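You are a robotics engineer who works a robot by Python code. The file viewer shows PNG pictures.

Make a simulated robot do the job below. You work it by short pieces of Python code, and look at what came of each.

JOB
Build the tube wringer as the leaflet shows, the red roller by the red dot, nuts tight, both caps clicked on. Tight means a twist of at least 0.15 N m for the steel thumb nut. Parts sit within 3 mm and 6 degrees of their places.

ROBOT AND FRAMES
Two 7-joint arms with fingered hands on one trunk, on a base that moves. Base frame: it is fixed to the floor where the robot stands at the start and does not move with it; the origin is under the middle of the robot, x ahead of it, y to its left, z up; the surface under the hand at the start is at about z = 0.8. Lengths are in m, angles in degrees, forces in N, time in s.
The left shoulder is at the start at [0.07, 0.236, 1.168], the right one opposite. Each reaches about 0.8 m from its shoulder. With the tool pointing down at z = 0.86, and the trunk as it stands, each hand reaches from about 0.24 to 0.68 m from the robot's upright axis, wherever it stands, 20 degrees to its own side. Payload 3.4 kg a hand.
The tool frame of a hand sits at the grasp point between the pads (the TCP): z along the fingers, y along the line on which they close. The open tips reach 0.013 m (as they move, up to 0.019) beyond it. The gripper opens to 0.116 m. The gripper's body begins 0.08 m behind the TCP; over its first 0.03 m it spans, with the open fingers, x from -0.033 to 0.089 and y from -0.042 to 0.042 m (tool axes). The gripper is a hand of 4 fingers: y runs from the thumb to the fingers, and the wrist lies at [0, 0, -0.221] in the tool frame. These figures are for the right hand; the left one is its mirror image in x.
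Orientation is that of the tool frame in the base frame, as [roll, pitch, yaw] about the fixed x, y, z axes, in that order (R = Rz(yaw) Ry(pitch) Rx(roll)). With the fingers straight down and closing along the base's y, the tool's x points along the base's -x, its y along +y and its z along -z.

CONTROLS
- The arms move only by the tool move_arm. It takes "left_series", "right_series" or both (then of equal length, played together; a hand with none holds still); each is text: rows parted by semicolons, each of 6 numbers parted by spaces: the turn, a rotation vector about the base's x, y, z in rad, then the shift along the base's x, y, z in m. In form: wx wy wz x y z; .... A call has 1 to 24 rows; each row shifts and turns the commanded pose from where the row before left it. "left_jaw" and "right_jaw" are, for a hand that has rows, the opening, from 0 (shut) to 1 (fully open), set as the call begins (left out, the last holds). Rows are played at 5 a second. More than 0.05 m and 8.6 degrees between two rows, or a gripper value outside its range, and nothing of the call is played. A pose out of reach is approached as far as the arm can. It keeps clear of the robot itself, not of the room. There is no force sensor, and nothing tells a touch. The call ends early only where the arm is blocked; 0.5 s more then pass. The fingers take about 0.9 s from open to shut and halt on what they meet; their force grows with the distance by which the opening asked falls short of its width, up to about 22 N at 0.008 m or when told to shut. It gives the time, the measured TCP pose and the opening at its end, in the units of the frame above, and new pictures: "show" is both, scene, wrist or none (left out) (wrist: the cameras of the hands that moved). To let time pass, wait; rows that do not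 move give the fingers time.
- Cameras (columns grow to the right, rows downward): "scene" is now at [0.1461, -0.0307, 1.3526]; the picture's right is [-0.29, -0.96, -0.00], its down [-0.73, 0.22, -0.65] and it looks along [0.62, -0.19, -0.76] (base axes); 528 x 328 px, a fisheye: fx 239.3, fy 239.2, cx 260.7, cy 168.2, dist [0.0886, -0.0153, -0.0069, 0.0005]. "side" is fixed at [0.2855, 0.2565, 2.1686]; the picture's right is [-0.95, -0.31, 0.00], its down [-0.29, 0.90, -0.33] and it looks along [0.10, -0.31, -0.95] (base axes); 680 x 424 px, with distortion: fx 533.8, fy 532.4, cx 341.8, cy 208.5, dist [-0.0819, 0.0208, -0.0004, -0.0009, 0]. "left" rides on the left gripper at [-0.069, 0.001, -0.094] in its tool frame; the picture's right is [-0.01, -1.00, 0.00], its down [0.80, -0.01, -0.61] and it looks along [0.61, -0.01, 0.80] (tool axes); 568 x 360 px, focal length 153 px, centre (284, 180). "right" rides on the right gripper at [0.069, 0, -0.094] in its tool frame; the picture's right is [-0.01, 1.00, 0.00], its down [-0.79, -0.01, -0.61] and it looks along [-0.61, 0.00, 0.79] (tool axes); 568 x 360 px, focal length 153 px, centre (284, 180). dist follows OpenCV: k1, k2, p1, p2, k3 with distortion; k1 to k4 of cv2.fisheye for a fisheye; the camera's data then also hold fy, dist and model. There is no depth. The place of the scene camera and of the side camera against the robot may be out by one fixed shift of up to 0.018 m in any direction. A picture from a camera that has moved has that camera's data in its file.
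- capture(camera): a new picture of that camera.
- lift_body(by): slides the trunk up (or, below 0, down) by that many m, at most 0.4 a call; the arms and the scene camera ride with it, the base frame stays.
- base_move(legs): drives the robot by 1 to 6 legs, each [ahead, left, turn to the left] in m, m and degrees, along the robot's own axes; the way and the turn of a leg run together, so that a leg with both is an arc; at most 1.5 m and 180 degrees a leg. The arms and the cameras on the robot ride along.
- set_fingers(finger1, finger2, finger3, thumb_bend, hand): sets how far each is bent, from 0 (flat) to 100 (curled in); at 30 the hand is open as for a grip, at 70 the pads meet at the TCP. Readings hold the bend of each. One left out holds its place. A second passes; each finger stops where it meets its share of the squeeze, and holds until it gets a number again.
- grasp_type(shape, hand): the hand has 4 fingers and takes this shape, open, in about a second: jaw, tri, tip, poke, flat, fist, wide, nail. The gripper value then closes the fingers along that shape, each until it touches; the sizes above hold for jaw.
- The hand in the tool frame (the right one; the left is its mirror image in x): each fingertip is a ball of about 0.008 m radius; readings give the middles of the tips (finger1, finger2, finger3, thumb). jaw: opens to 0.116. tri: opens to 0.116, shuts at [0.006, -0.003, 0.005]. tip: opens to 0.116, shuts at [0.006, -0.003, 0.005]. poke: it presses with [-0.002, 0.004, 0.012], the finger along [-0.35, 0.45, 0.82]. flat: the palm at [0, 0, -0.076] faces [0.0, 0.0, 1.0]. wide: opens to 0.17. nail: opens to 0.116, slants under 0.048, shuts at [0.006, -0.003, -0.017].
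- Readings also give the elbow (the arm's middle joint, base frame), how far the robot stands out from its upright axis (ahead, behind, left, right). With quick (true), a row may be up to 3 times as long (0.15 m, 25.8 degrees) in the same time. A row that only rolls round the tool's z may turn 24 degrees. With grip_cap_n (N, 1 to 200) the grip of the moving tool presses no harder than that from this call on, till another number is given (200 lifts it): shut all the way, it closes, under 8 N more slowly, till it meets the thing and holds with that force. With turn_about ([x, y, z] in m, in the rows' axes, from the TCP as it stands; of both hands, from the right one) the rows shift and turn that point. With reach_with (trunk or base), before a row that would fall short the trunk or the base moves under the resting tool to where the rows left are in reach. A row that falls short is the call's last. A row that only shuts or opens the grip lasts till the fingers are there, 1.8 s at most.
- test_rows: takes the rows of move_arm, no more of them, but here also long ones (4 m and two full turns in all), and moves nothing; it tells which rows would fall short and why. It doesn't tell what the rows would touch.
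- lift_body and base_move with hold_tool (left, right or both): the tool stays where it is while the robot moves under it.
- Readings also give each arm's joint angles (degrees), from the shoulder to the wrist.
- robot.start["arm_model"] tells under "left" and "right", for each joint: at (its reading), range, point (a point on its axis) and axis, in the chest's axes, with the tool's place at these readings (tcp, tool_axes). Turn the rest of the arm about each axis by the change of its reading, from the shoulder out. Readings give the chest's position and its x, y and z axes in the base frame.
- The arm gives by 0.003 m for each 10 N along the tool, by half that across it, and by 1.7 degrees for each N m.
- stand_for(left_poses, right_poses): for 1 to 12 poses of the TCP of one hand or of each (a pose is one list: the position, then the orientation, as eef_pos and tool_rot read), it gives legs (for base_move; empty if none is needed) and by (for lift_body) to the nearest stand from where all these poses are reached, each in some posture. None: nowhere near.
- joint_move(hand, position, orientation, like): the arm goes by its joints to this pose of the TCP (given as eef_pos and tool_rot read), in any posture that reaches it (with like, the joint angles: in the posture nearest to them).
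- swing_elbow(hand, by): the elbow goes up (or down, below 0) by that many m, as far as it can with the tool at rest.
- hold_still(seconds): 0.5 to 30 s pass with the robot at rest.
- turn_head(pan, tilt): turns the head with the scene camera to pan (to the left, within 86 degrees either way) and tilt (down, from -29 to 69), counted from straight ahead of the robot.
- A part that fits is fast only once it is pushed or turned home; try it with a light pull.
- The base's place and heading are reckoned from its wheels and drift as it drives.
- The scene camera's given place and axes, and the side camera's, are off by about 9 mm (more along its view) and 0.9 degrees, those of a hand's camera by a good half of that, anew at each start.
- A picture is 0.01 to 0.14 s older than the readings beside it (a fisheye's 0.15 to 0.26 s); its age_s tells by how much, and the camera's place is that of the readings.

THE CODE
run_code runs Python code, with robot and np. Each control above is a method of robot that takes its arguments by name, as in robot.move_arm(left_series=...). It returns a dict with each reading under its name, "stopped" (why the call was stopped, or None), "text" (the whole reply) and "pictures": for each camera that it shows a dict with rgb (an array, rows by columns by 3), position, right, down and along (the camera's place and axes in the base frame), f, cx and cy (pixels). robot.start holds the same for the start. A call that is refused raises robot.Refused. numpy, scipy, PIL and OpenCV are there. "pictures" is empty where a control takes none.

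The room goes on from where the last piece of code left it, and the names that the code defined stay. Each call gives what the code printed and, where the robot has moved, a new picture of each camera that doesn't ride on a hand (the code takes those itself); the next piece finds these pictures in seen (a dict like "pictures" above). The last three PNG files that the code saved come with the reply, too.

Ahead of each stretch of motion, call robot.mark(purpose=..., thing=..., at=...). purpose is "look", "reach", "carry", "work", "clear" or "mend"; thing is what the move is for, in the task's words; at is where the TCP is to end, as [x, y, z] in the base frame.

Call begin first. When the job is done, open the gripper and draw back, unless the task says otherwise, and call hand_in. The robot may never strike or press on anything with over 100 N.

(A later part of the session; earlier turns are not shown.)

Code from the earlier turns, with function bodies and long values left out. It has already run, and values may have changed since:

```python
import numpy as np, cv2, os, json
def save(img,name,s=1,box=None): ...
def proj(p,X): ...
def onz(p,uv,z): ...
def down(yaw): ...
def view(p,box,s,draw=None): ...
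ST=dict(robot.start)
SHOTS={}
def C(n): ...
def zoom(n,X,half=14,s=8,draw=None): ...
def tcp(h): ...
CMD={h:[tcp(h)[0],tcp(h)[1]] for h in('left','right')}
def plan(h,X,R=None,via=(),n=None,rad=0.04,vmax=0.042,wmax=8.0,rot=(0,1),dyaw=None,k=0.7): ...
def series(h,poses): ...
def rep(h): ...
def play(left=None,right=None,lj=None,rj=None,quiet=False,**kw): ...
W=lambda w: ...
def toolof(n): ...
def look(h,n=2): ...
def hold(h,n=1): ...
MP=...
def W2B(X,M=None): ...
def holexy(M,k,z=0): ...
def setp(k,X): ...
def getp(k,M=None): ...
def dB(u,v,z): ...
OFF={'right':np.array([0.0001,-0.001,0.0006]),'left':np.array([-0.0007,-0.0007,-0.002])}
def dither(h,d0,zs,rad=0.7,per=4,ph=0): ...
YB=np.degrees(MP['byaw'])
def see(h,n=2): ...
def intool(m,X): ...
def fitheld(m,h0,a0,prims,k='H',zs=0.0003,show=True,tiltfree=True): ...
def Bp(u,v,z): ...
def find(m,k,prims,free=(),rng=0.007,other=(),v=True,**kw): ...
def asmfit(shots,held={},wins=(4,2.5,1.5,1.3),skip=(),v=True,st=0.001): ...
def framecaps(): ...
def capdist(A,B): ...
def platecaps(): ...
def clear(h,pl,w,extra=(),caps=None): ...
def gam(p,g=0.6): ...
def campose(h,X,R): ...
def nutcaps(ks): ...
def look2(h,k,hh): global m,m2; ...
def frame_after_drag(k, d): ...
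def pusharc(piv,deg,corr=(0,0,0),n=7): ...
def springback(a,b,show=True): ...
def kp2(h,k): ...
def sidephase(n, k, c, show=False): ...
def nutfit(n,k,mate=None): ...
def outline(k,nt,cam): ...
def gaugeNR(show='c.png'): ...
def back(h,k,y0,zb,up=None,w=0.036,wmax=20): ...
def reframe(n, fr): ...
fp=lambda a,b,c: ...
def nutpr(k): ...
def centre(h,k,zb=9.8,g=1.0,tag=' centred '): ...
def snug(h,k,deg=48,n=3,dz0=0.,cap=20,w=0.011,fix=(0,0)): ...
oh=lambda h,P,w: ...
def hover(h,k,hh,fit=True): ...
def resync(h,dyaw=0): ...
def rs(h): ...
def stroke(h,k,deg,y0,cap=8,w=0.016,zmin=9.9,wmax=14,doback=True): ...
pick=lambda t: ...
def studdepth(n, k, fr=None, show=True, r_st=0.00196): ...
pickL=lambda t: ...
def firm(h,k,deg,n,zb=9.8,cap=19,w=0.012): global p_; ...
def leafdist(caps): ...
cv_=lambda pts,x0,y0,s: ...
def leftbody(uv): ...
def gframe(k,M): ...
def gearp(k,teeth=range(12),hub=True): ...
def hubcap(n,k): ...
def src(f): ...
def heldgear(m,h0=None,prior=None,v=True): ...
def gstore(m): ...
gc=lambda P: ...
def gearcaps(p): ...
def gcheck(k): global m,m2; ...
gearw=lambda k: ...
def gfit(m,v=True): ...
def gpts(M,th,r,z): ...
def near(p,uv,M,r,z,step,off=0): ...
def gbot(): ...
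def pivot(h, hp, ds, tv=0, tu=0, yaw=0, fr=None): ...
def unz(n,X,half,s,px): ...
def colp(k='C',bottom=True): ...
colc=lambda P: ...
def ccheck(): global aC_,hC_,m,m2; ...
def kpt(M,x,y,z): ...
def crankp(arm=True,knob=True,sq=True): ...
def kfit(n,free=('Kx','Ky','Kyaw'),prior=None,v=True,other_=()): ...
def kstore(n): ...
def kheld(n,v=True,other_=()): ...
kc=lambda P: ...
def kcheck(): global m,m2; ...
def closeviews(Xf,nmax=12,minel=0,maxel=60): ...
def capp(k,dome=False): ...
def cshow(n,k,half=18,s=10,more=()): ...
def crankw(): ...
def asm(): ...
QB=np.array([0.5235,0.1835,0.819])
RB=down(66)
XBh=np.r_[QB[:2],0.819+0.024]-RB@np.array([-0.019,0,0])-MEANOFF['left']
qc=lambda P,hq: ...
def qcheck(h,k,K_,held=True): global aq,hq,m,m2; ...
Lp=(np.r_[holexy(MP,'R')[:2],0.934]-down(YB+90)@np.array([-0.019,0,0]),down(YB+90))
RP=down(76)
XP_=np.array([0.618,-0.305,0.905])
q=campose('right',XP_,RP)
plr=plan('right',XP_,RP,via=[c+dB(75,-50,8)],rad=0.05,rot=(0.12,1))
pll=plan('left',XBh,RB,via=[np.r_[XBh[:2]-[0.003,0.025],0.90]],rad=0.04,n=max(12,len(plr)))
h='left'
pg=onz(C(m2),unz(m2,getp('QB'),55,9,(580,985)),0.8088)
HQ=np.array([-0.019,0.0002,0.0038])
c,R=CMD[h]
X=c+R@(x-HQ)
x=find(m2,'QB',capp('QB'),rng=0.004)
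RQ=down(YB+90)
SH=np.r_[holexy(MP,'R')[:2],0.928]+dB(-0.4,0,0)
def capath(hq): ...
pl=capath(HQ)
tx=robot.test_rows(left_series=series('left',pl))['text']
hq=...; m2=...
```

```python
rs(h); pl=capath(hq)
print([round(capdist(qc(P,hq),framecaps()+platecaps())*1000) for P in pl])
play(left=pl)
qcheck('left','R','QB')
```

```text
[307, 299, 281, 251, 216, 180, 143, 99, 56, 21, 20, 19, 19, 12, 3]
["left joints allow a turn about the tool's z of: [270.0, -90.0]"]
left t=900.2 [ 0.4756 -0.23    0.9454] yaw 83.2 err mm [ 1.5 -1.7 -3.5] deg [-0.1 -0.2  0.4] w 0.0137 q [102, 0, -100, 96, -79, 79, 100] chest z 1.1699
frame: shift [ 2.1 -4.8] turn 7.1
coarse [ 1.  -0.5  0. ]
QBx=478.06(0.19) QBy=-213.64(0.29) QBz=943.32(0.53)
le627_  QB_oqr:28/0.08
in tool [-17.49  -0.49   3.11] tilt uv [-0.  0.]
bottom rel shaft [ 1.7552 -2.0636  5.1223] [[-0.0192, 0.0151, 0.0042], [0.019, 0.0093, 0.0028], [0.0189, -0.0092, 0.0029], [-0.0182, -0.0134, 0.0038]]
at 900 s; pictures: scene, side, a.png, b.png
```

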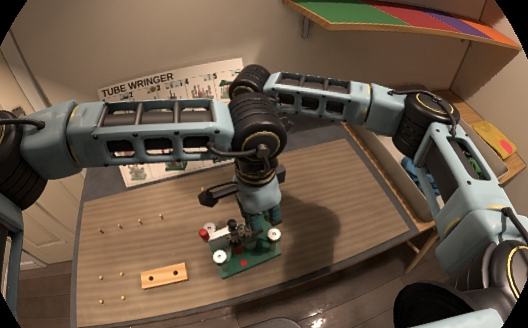

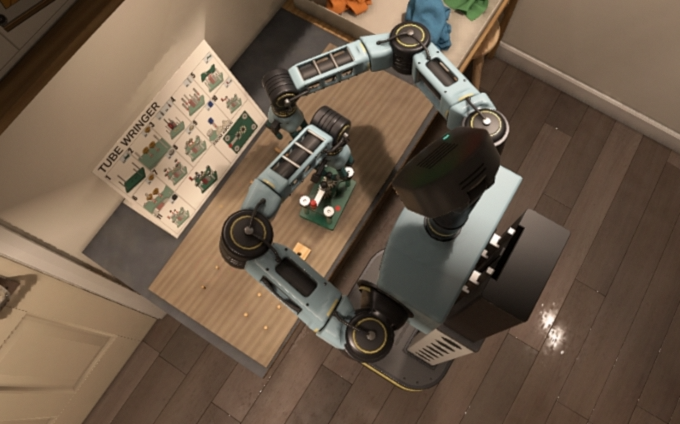

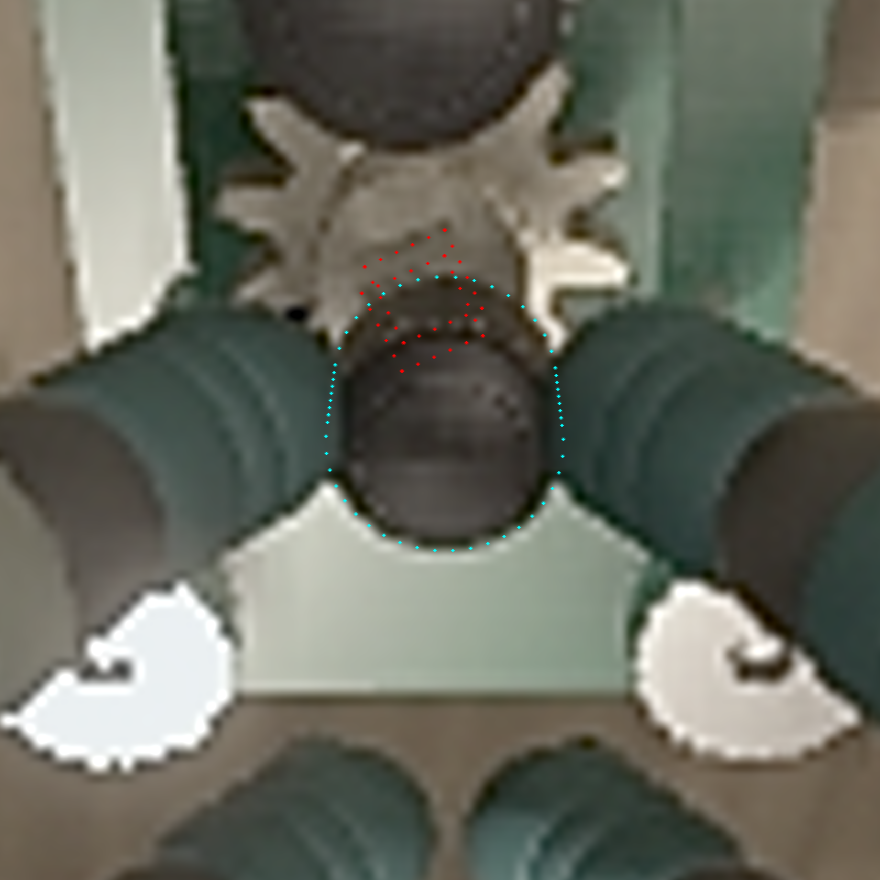

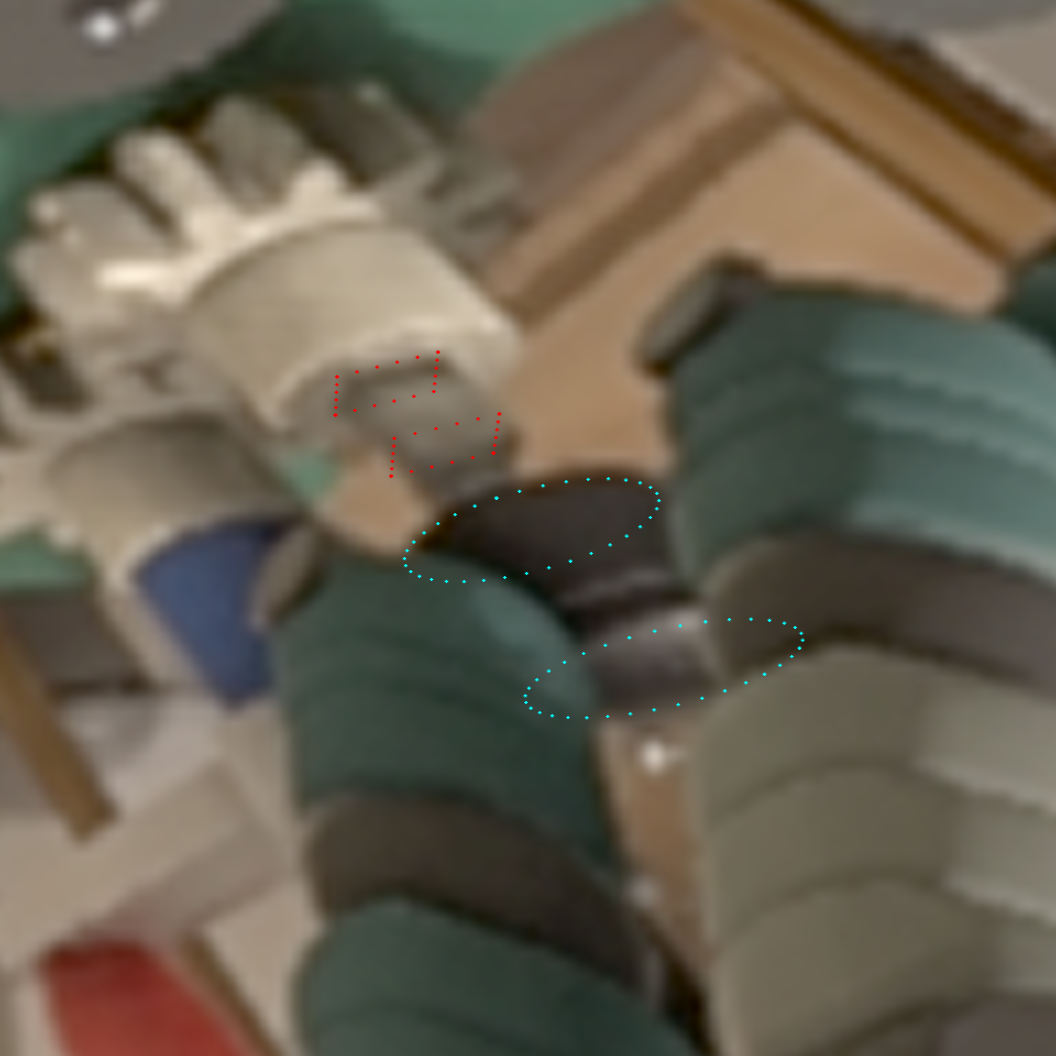

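```python
rs(h); c,R=CMD[h]
pl=[(c+dB(-1.7,2.0,-1.2),R)]+dither(h,(-1.7,2.0),[-3.8,-6,-8,-10,-12.3],rad=0.4)
play(left=pl)
qcheck('left','R','QB')
```

```text
["left joints allow a turn about the tool's z of: [270.0, -70.0]"]
left t=901.8 [ 0.4736 -0.2275  0.9359] yaw 83.2 err mm [ 1.  -1.4 -0.7] deg [-0.1 -0.2  0.4] w 0.0137 q [102, 1, -102, 97, -80, 78, 101] chest z 1.1699
frame: shift [ 2.1 -3.7] turn 7.5
coarse [-0.5 -0.5  0. ]
QBx=476.21(0.22) QBy=-209.37(0.36) QBz=933.41(0.58)
le629_  QB_oqr:20/0.05
in tool [-17.34  -0.5    3.15] tilt uv [-0.  0.]
bottom rel shaft [-0.6318  0.7841 -4.7855] [[-0.0192, 0.0151, 0.0042], [0.019, 0.0093, 0.0028], [0.0189, -0.0092, 0.0029], [-0.0182, -0.0134, 0.0038]]
at 902 s; pictures: scene, side, a.png, b.png
```

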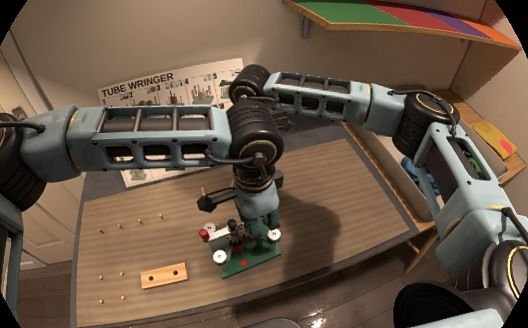

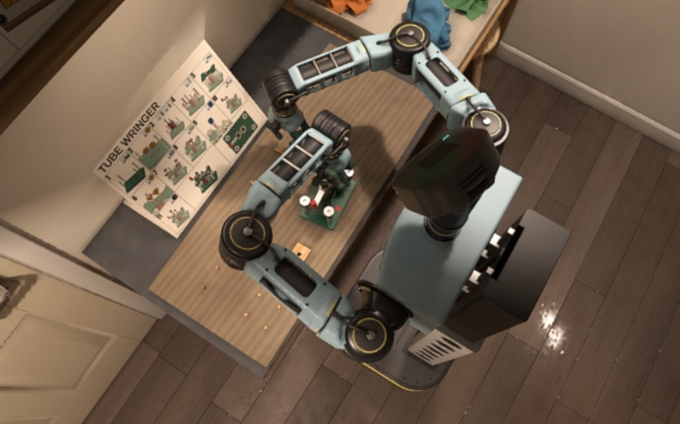

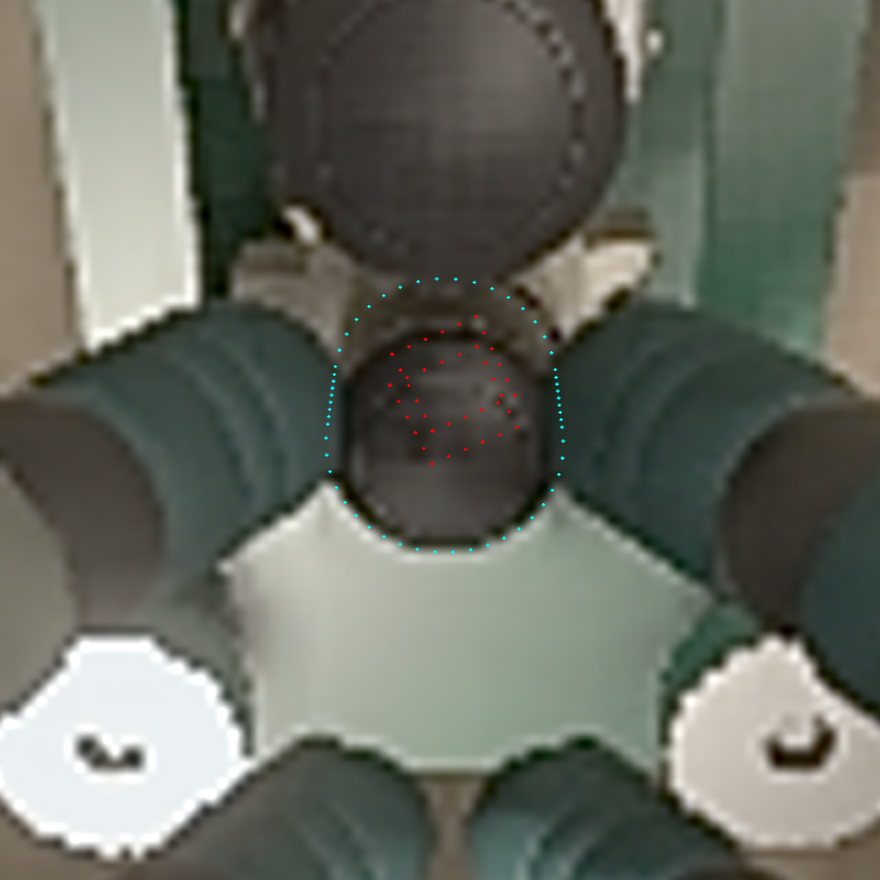

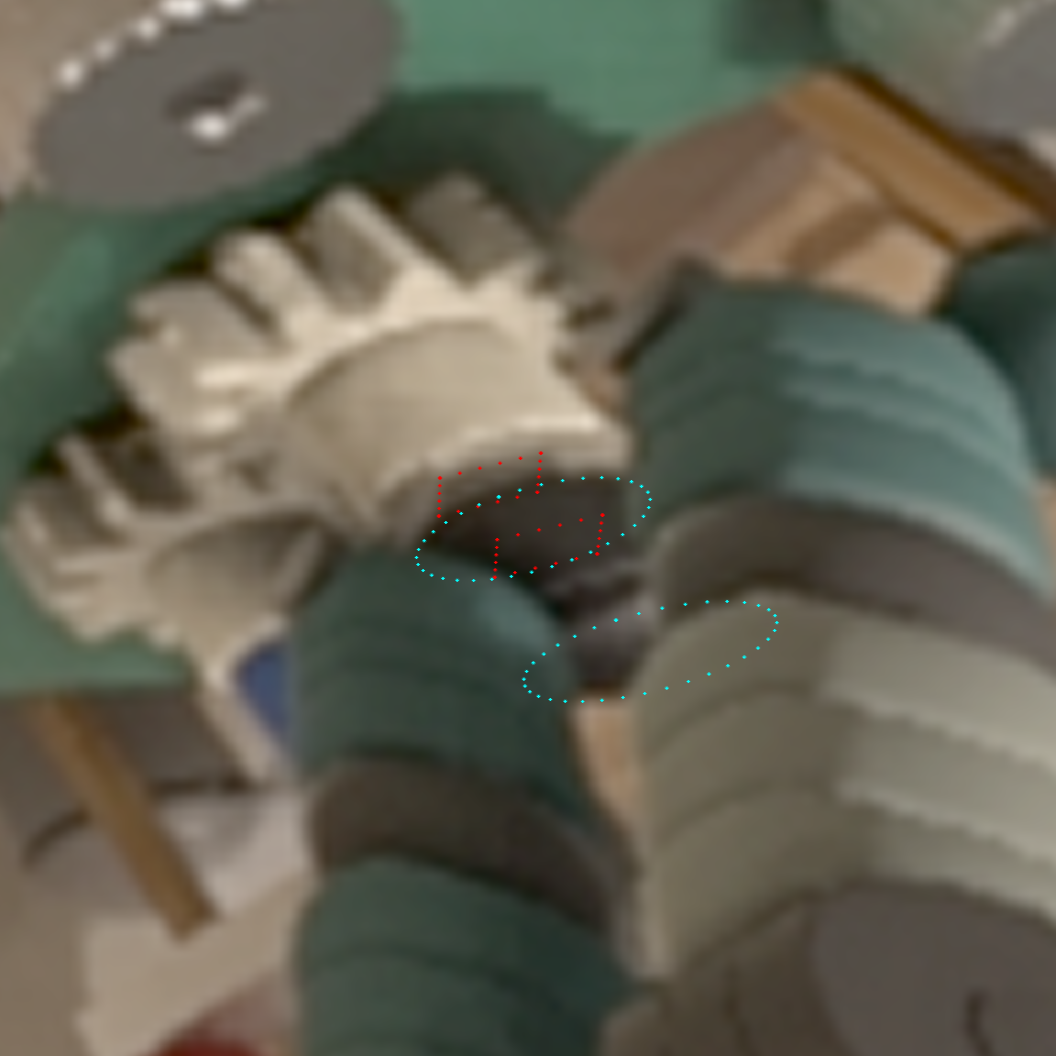

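```python
rs(h); c,R=CMD[h]
robot.mark(purpose='work',thing='cap',at=(c+dB(0.2,-0.4,-3.4)).tolist())
play(left=[(c+dB(0.2,-0.4,-1.8),R),(c+dB(0.2,-0.4,-3.4),R)])
qcheck('left','R','QB')
import shutil; shutil.copy('b.png','c.png')
c,R=CMD[h]
play(left=[(c,R),(c+dB(0,0.3,3),R),(c+dB(0,1.0,12),R),(c+dB(0,1.2,19),R)],lj=W(0.0205))
m2=see('left',5); m=see('right',5); CAPS=['L','R']
asmfit([m,m2],wins=(4,3,2,1.3),v=False)
for a_,b_ in(('left',m2),('right',m)): OFF[a_]=toolof(b_)[0]-CMD[a_][0]
setp('QB',np.r_[holexy(MP,'R')[:2],0.9307])
x=find(m2,'QB',capp('QB'),rng=0.003); print((W2B(getp('QB'))-W2B(np.r_[holexy(MP,'R')[:2],0.928]))*1000)
GR=proj(C(m),Bp(0,-0.0155,0.92))[0].round(); GRbox=(GR[0]-40,GR[1]-30,GR[0]+40,GR[1]+40)
ref_set=m
save(view(gam(C(m)),GRbox,12),'b.png'); save(zoom(gam(C(m2)),getp('QB'),36,12,draw=[(pr.fn(MP,C(m2)['position']),(0,255,255)) for pr in capp('QB')]),'a.png')
```

```text
resync [ 0.8  0.1 -0.4]
["left joints allow a turn about the tool's z of: [270.0, -70.0]"]
left t=902.4 [ 0.4725 -0.2276  0.9349] yaw 83.2 err mm [-1.1 -1.1  2.1] deg [-0.  -0.3  0.4] w 0.0139 q [101, 1, -102, 97, -80, 77, 101] chest z 1.1699
frame: shift [ 1.7 -4.1] turn 7.5
coarse [ 0.  -0.5  0. ]
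QBx=475.16(0.23) QBy=-210.55(0.34) QBz=931.35(0.56)
le631_  QB_oqr:25/0.15
in tool [-16.85  -0.59   3.07] tilt uv [-0.  0.]
bottom rel shaft [-1.1703 -0.0077 -6.8464] [[-0.0187, 0.0144, 0.0041], [0.019, 0.0093, 0.0028], [0.0189, -0.0092, 0.0029], [-0.0182, -0.0134, 0.0038]]
["left joints allow a turn about the tool's z of: [270.0, -70.0]"]
left t=904.2 [ 0.4733 -0.2269  0.9518] yaw 83.2 err mm [-0.4 -1.6 -0. ] deg [-0.1 -0.2  0.4] w 0.0213 q [103, 1, -100, 97, -79, 79, 101] chest z 1.1699
frame: shift [ 2.3 -4.7] turn 7.2
QBx=476.39(0.18) QBy=-211.12(0.19)
le633_  QB_oqr:33/0.32 QBs:14/0.26
QB coarse [-0. -0.] in tool [-15.46  -1.1   20.97]
[-0.4172  0.0701  2.7   ]
at 904 s; pictures: scene, side, c.png, b.png, a.png
```

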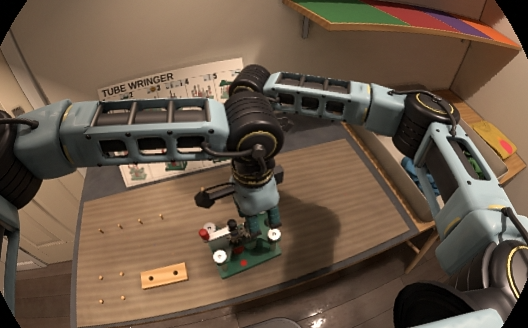

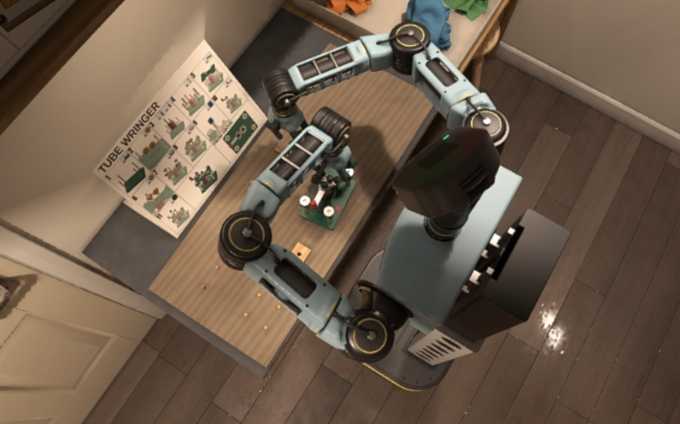

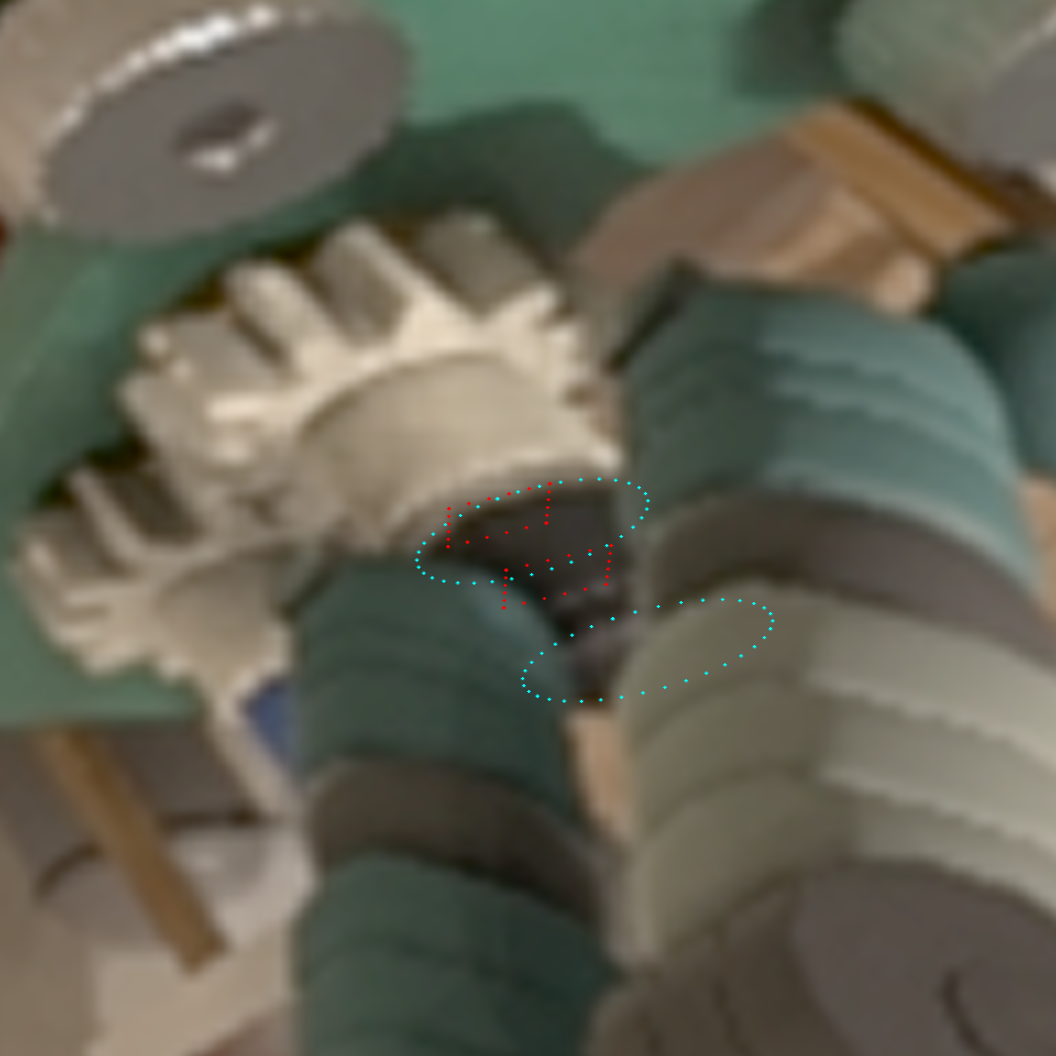

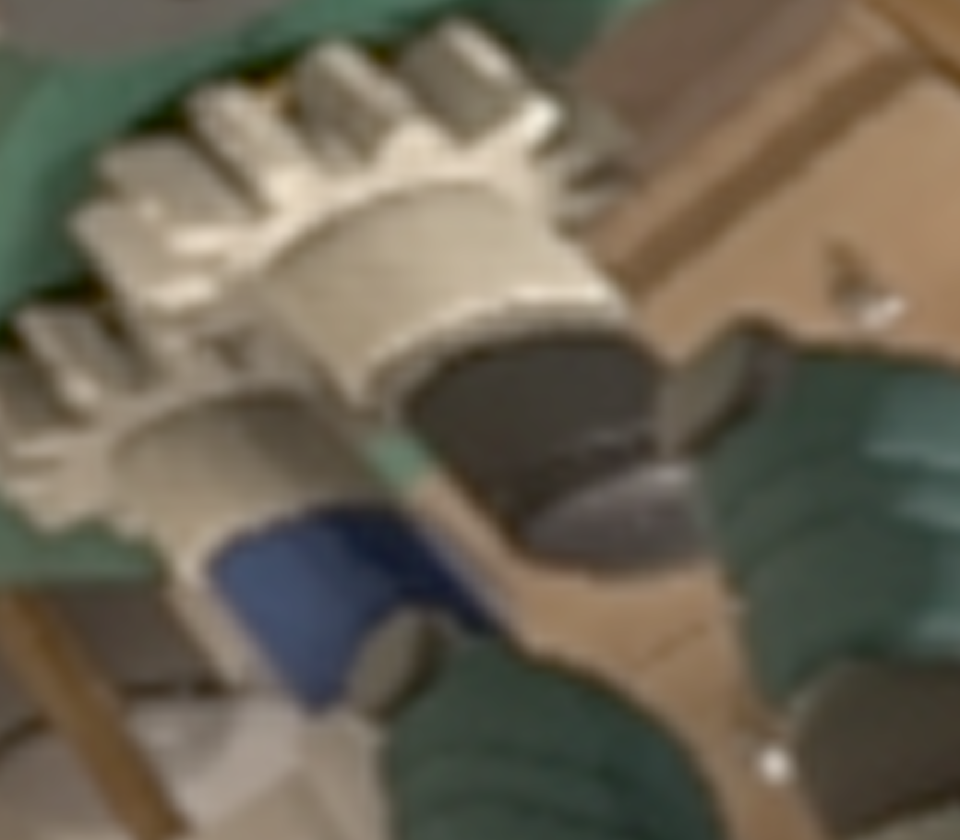

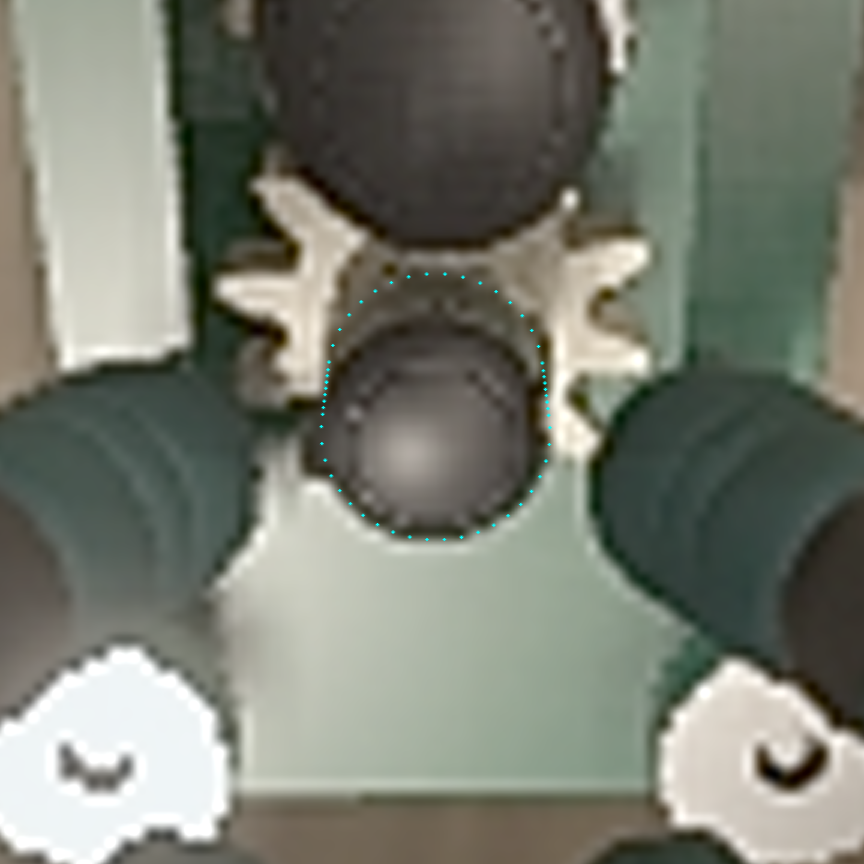

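```python
rs(h); c,R=CMD[h]; c=c+R@np.array([x[0]+0.019+0.0003,x[1]-0.0002,0]); P0=c.copy(); off0=tcp(h)[0]-CMD[h][0]
robot.mark(purpose='work',thing='cap',at=(c-[0,0,0.008]).tolist())
play(left=[(c,R),(c-[0,0,0.001],R),(c-[0,0,0.005],R),(c-[0,0,0.009],R),(c-[0,0,0.0125],R)],lj=0.0,grip_cap_n=8)
print('extra err',(tcp(h)[0]-CMD[h][0]-off0)*1000,ST['left_fingertips'])
m2=see('left',4); m=see('right',5)
save(view(gam(C(m)),GRbox,12),'b.png'); save(zoom(gam(C(m2)),getp('QB'),40,11),'a.png')
```

```text
["left joints allow a turn about the tool's z of: [270.0, -70.0]"]
left t=905.8 [ 0.473  -0.2284  0.9432] yaw 83.2 err mm [-1.5  0.8  3.9] deg [ 0.2 -0.1  0.4] w 0.0 q [102, 0, -101, 96, -79, 79, 100] chest z 1.1698
extra err [-1.111   2.4704  3.9   ] [[-0.0192, 0.0068, 0.0043], [0.019, 0.0058, 0.0042], [0.0192, -0.0065, 0.0047], [-0.0195, -0.0084, 0.0043]]
at 906 s; pictures: scene, side, b.png, a.png
```

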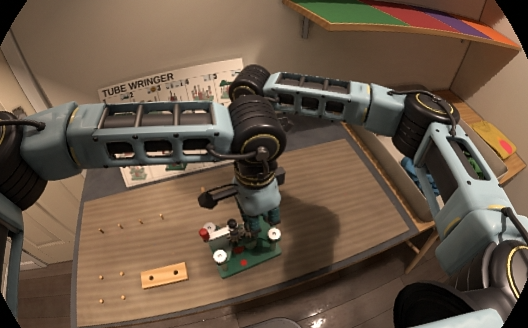

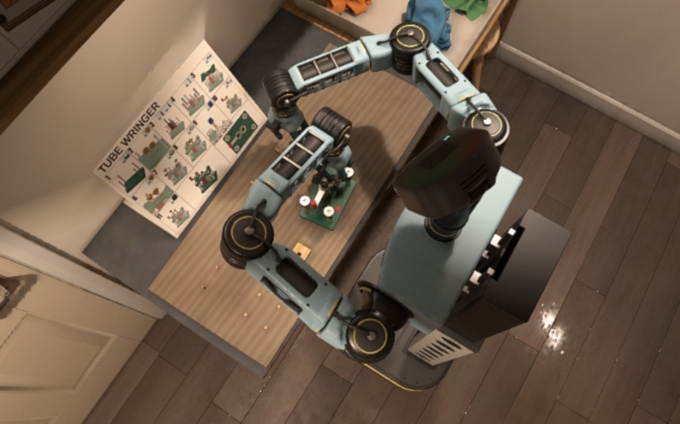

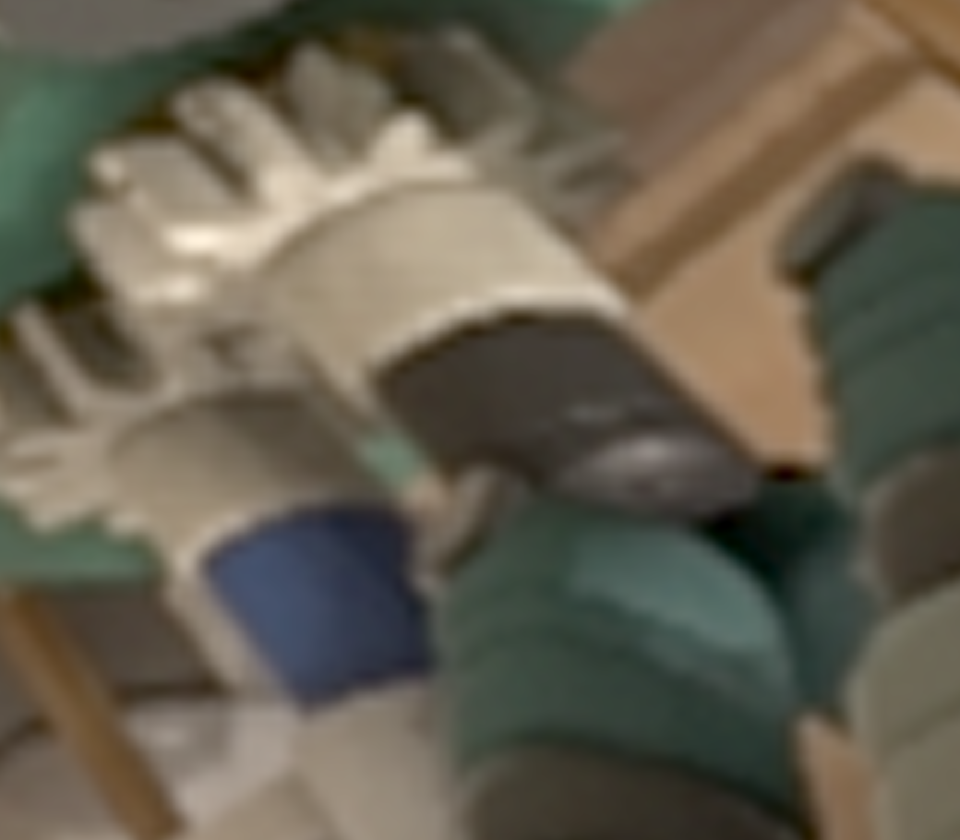

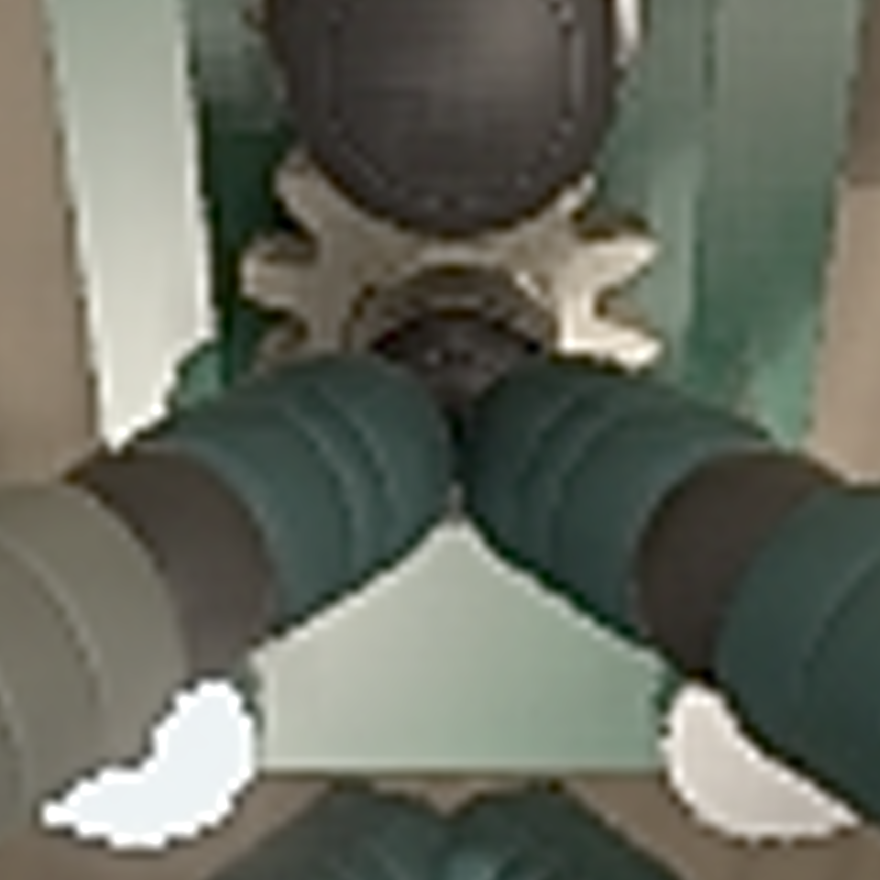

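```python
c,R=CMD[h]
play(left=[(c+[0.0003,-0.0005,-0.0035],R)]); print('extra err',(tcp(h)[0]-CMD[h][0]-off0)*1000,ST['left_fingertips'])
mp=look('right',5)
play(left=[(P0+[0,0,-0.009],R),(P0+[0,0,-0.003],R)])
m2=see('left',4); m=see('right',5)
save(np.hstack([view(gam(SHOTS[n]),(GR[0]-20,GR[1]-15,GR[0]+30,GR[1]+25),9) for n in(ref_set,mp,m)]),'b.png')
mg=[n for n in SHOTS if n.startswith('ri62')]; print(mg)
save(zoom(gam(C('ri624_')),Bp(0,0.0155,0.945),28,18),'a.png')
```

```text
["left joints allow a turn about the tool's z of: [270.0, -70.0]"]
left t=906.3 [ 0.4731 -0.2287  0.9428] yaw 83.3 err mm [-1.7  1.   7. ] deg [ 0.2 -0.2  0.5] w 0.0003 q [102, 0, -101, 96, -79, 79, 100] chest z 1.171
extra err [-1.311   2.6704  7.    ] [[-0.0192, 0.0068, 0.0043], [0.019, 0.0058, 0.0042], [0.0195, -0.0046, 0.0051], [-0.0191, -0.0091, 0.0038]]
["left joints allow a turn about the tool's z of: [270.0, -70.0]"]
left t=907.3 [ 0.4737 -0.2283  0.9482] yaw 83.1 err mm [-0.8  0.9 -0.6] deg [-0.1 -0.2  0.3] w 0.0 q [102, 1, -100, 96, -79, 79, 100] chest z 1.1693
['ri620_', 'ri622_', 'ri624_', 'ri628_']
at 907 s; pictures: scene, side, b.png, a.png
```

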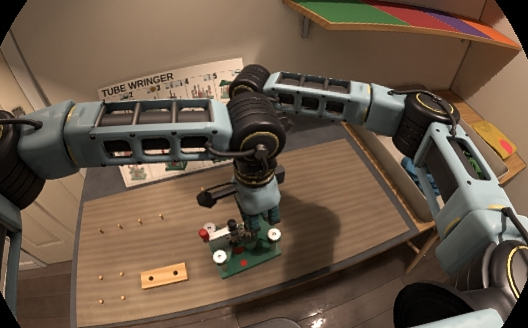

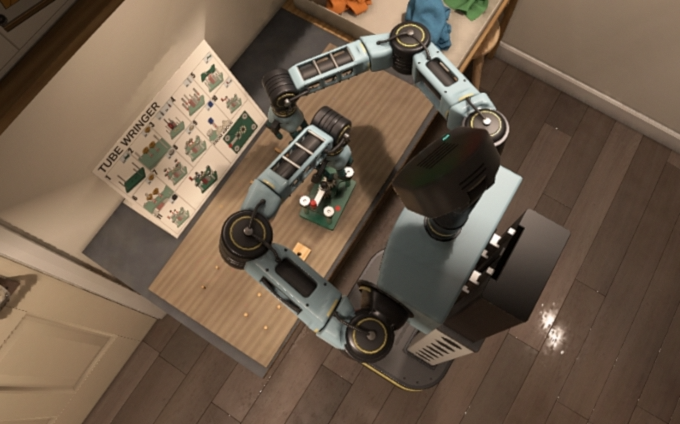

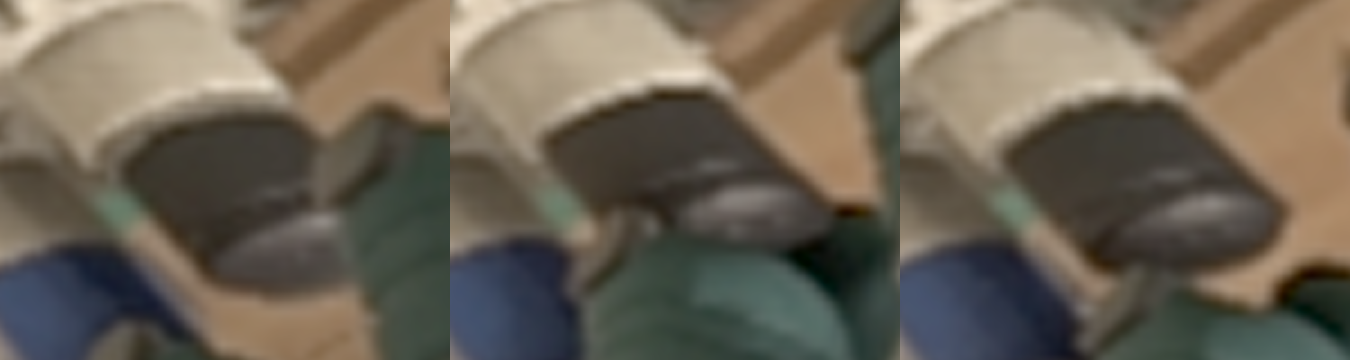

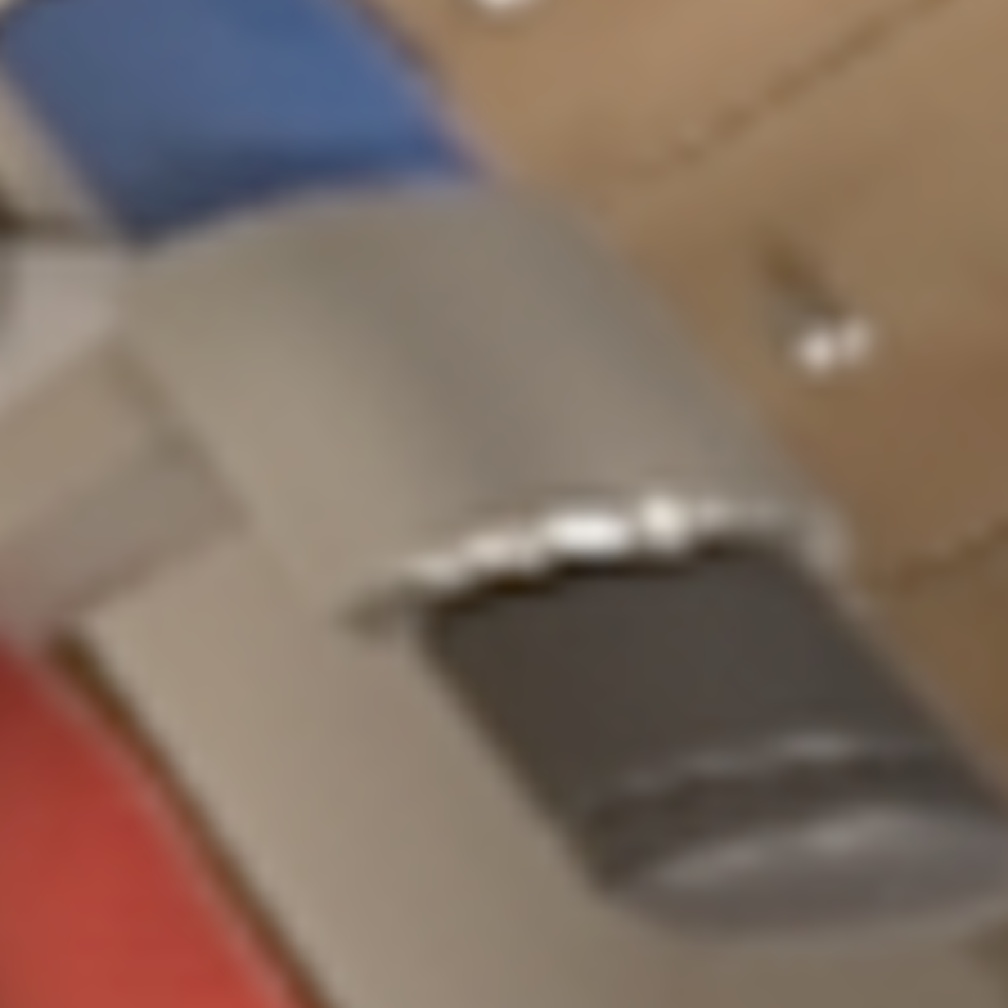

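```python
asmfit([m,m2],wins=(4,3,2,1.3),v=False)
setp('QB',np.r_[holexy(MP,'R')[:2],0.9298]+dB(-0.3,0,0)); x=intool(m2,getp('QB')); print(x*1000)
rs(h); c,R=CMD[h]; X=c+R@np.array([x[0]+0.019,x[1]-0.0002,x[2]-0.0028])
robot.mark(purpose='work',thing='cap',at=X.tolist())
play(left=[(c,R),(c,R)]+plan(h,X,n=3,k=0.4),lj=W(0.0205),grip_cap_n=3.5)
m=see('right',4); m2=see('left',4); asmfit([m,m2],wins=(4,3,2,1.3),v=False); x=find(m2,'QB',capp('QB'),rng=0.002)
save(zoom(gam(C(m2)),getp('QB'),40,11,draw=[(pr.fn(MP,C(m2)['position']),(0,255,255)) for pr in capp('QB')]),'a.png')
save(gam(C(m))['rgb'],'b.png',4,box=(330,100,568,320))
```

```text
frame: shift [ 2.1 -4. ] turn 7.2
[-18.0561  -0.2357  18.7111]
["left joints allow a turn about the tool's z of: [270.0, -70.0]"]
left t=909.4 [ 0.475  -0.2308  0.932 ] yaw 83.1 err mm [ 0.2 -0.6 -0.9] deg [-0.1 -0.2  0.3] w 0.0198 q [101, 0, -102, 96, -80, 77, 101] chest z 1.1694
frame: shift [ 2.7 -4.1] turn 7.6
QBx=476.93(0.12) QBy=-210.78(0.14)
le641_  QB_oqr:38/0.16 QBs:15/0.17
QB coarse [ 1.  -0.2] in tool [-19.74   0.31   3.39]
at 909 s; pictures: scene, side, a.png, b.png
```

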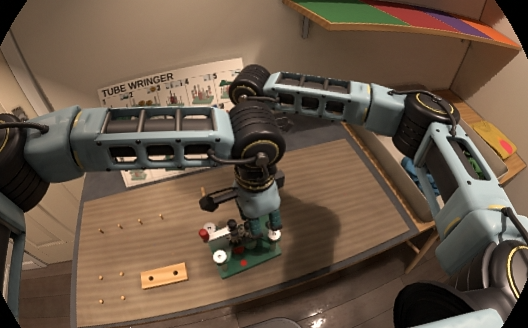

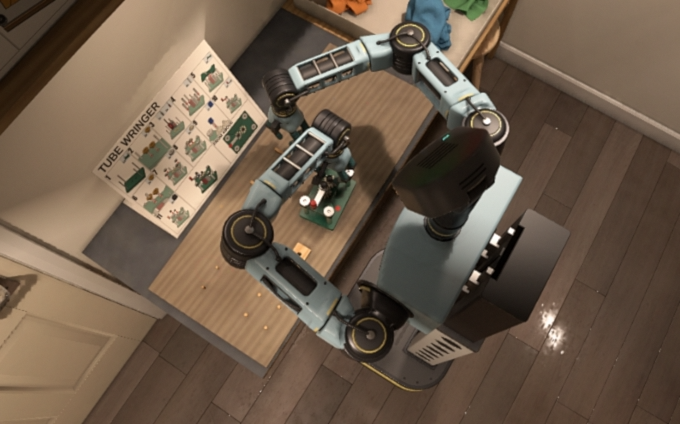

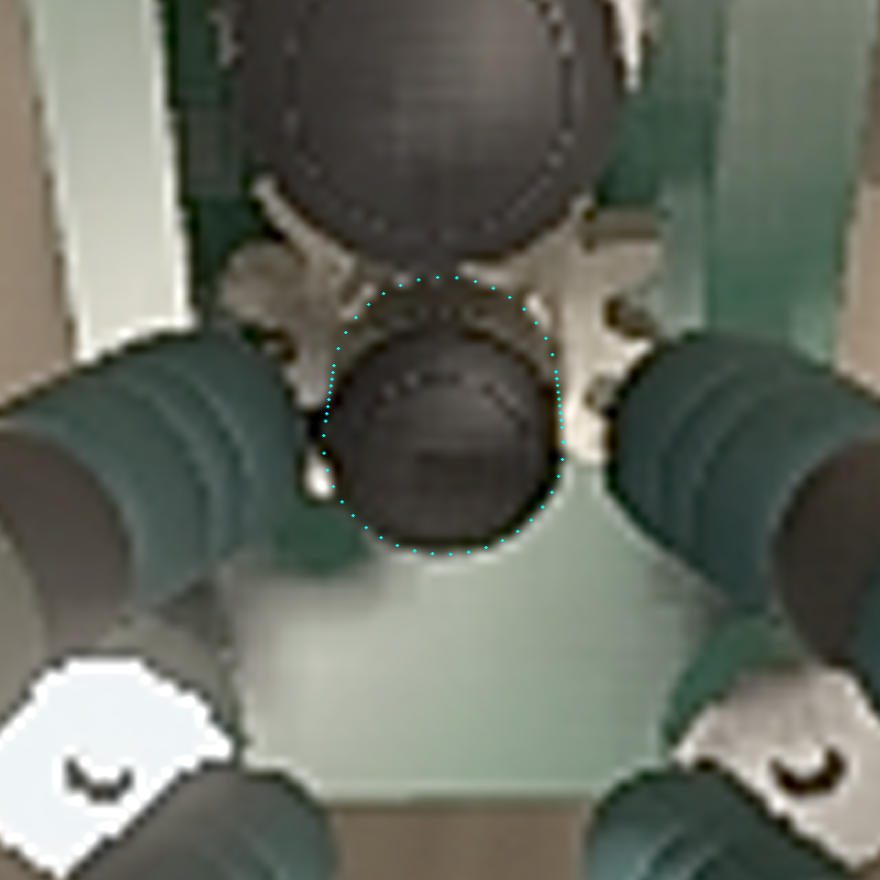

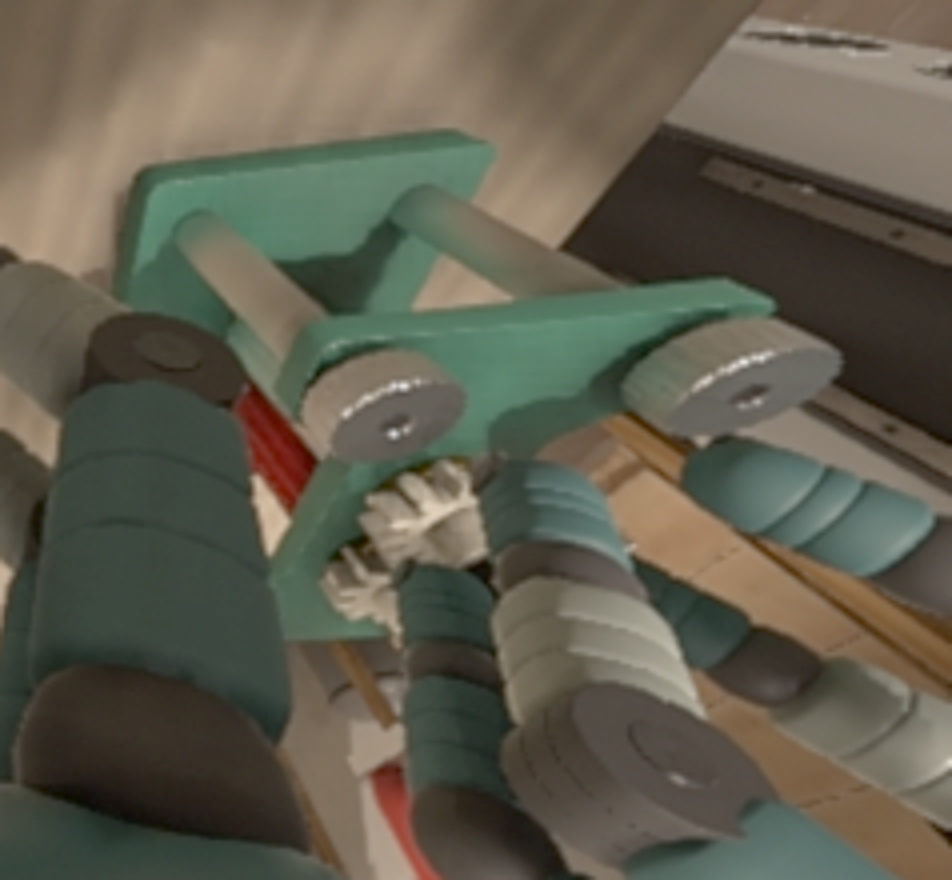

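```python
rs(h); c,R=CMD[h]; c1=c.copy()
play(left=[(c1,R),(c1,R)],lj=W(0.011),quiet=True); print(ST['left_fingertips']); rep(h)
a0=look('right',5); b0=look('left',4)
play(left=[(c1+[0,0,0.0025],R),(c1+[0,0,0.0052],R)]); print(ST['left_fingertips'])
a1=look('right',5); b1=look('left',4)
bx=(GR[0]-45,GR[1]-30,GR[0]+35,GR[1]+35)
save(np.hstack([view(gam(SHOTS[n]),bx,8) for n in(a0,a1)]),'b.png')
save(np.hstack([view(gam(SHOTS[n]),(250,115,320,185),9) for n in(b0,b1)]),'a.png')
```

```text
["left joints allow a turn about the tool's z of: [270.0, -70.0]"]
[[-0.0187, 0.015, 0.0034], [0.0186, 0.0116, 0.0029], [0.0195, -0.0105, 0.0031], [-0.019, -0.0136, 0.0047]]
left t=910.4 [ 0.4748 -0.2308  0.9318] yaw 83.1 err mm [-0.  -0.6 -1.1] deg [-0.2 -0.2  0.3] w 0.0138 q [101, 0, -102, 96, -80, 77, 101] chest z 1.1694
["left joints allow a turn about the tool's z of: [270.0, -70.0]"]
left t=911.4 [ 0.4739 -0.2307  0.9377] yaw 83.1 err mm [-0.9 -0.5 -0.4] deg [-0.2 -0.2  0.3] w 0.0132 q [101, 0, -101, 96, -80, 78, 101] chest z 1.1694
[[-0.0191, 0.015, 0.005], [0.0191, 0.0101, 0.0033], [0.0195, -0.0105, 0.0031], [-0.019, -0.0136, 0.0047]]
at 911 s; pictures: scene, side, b.png, a.png
```

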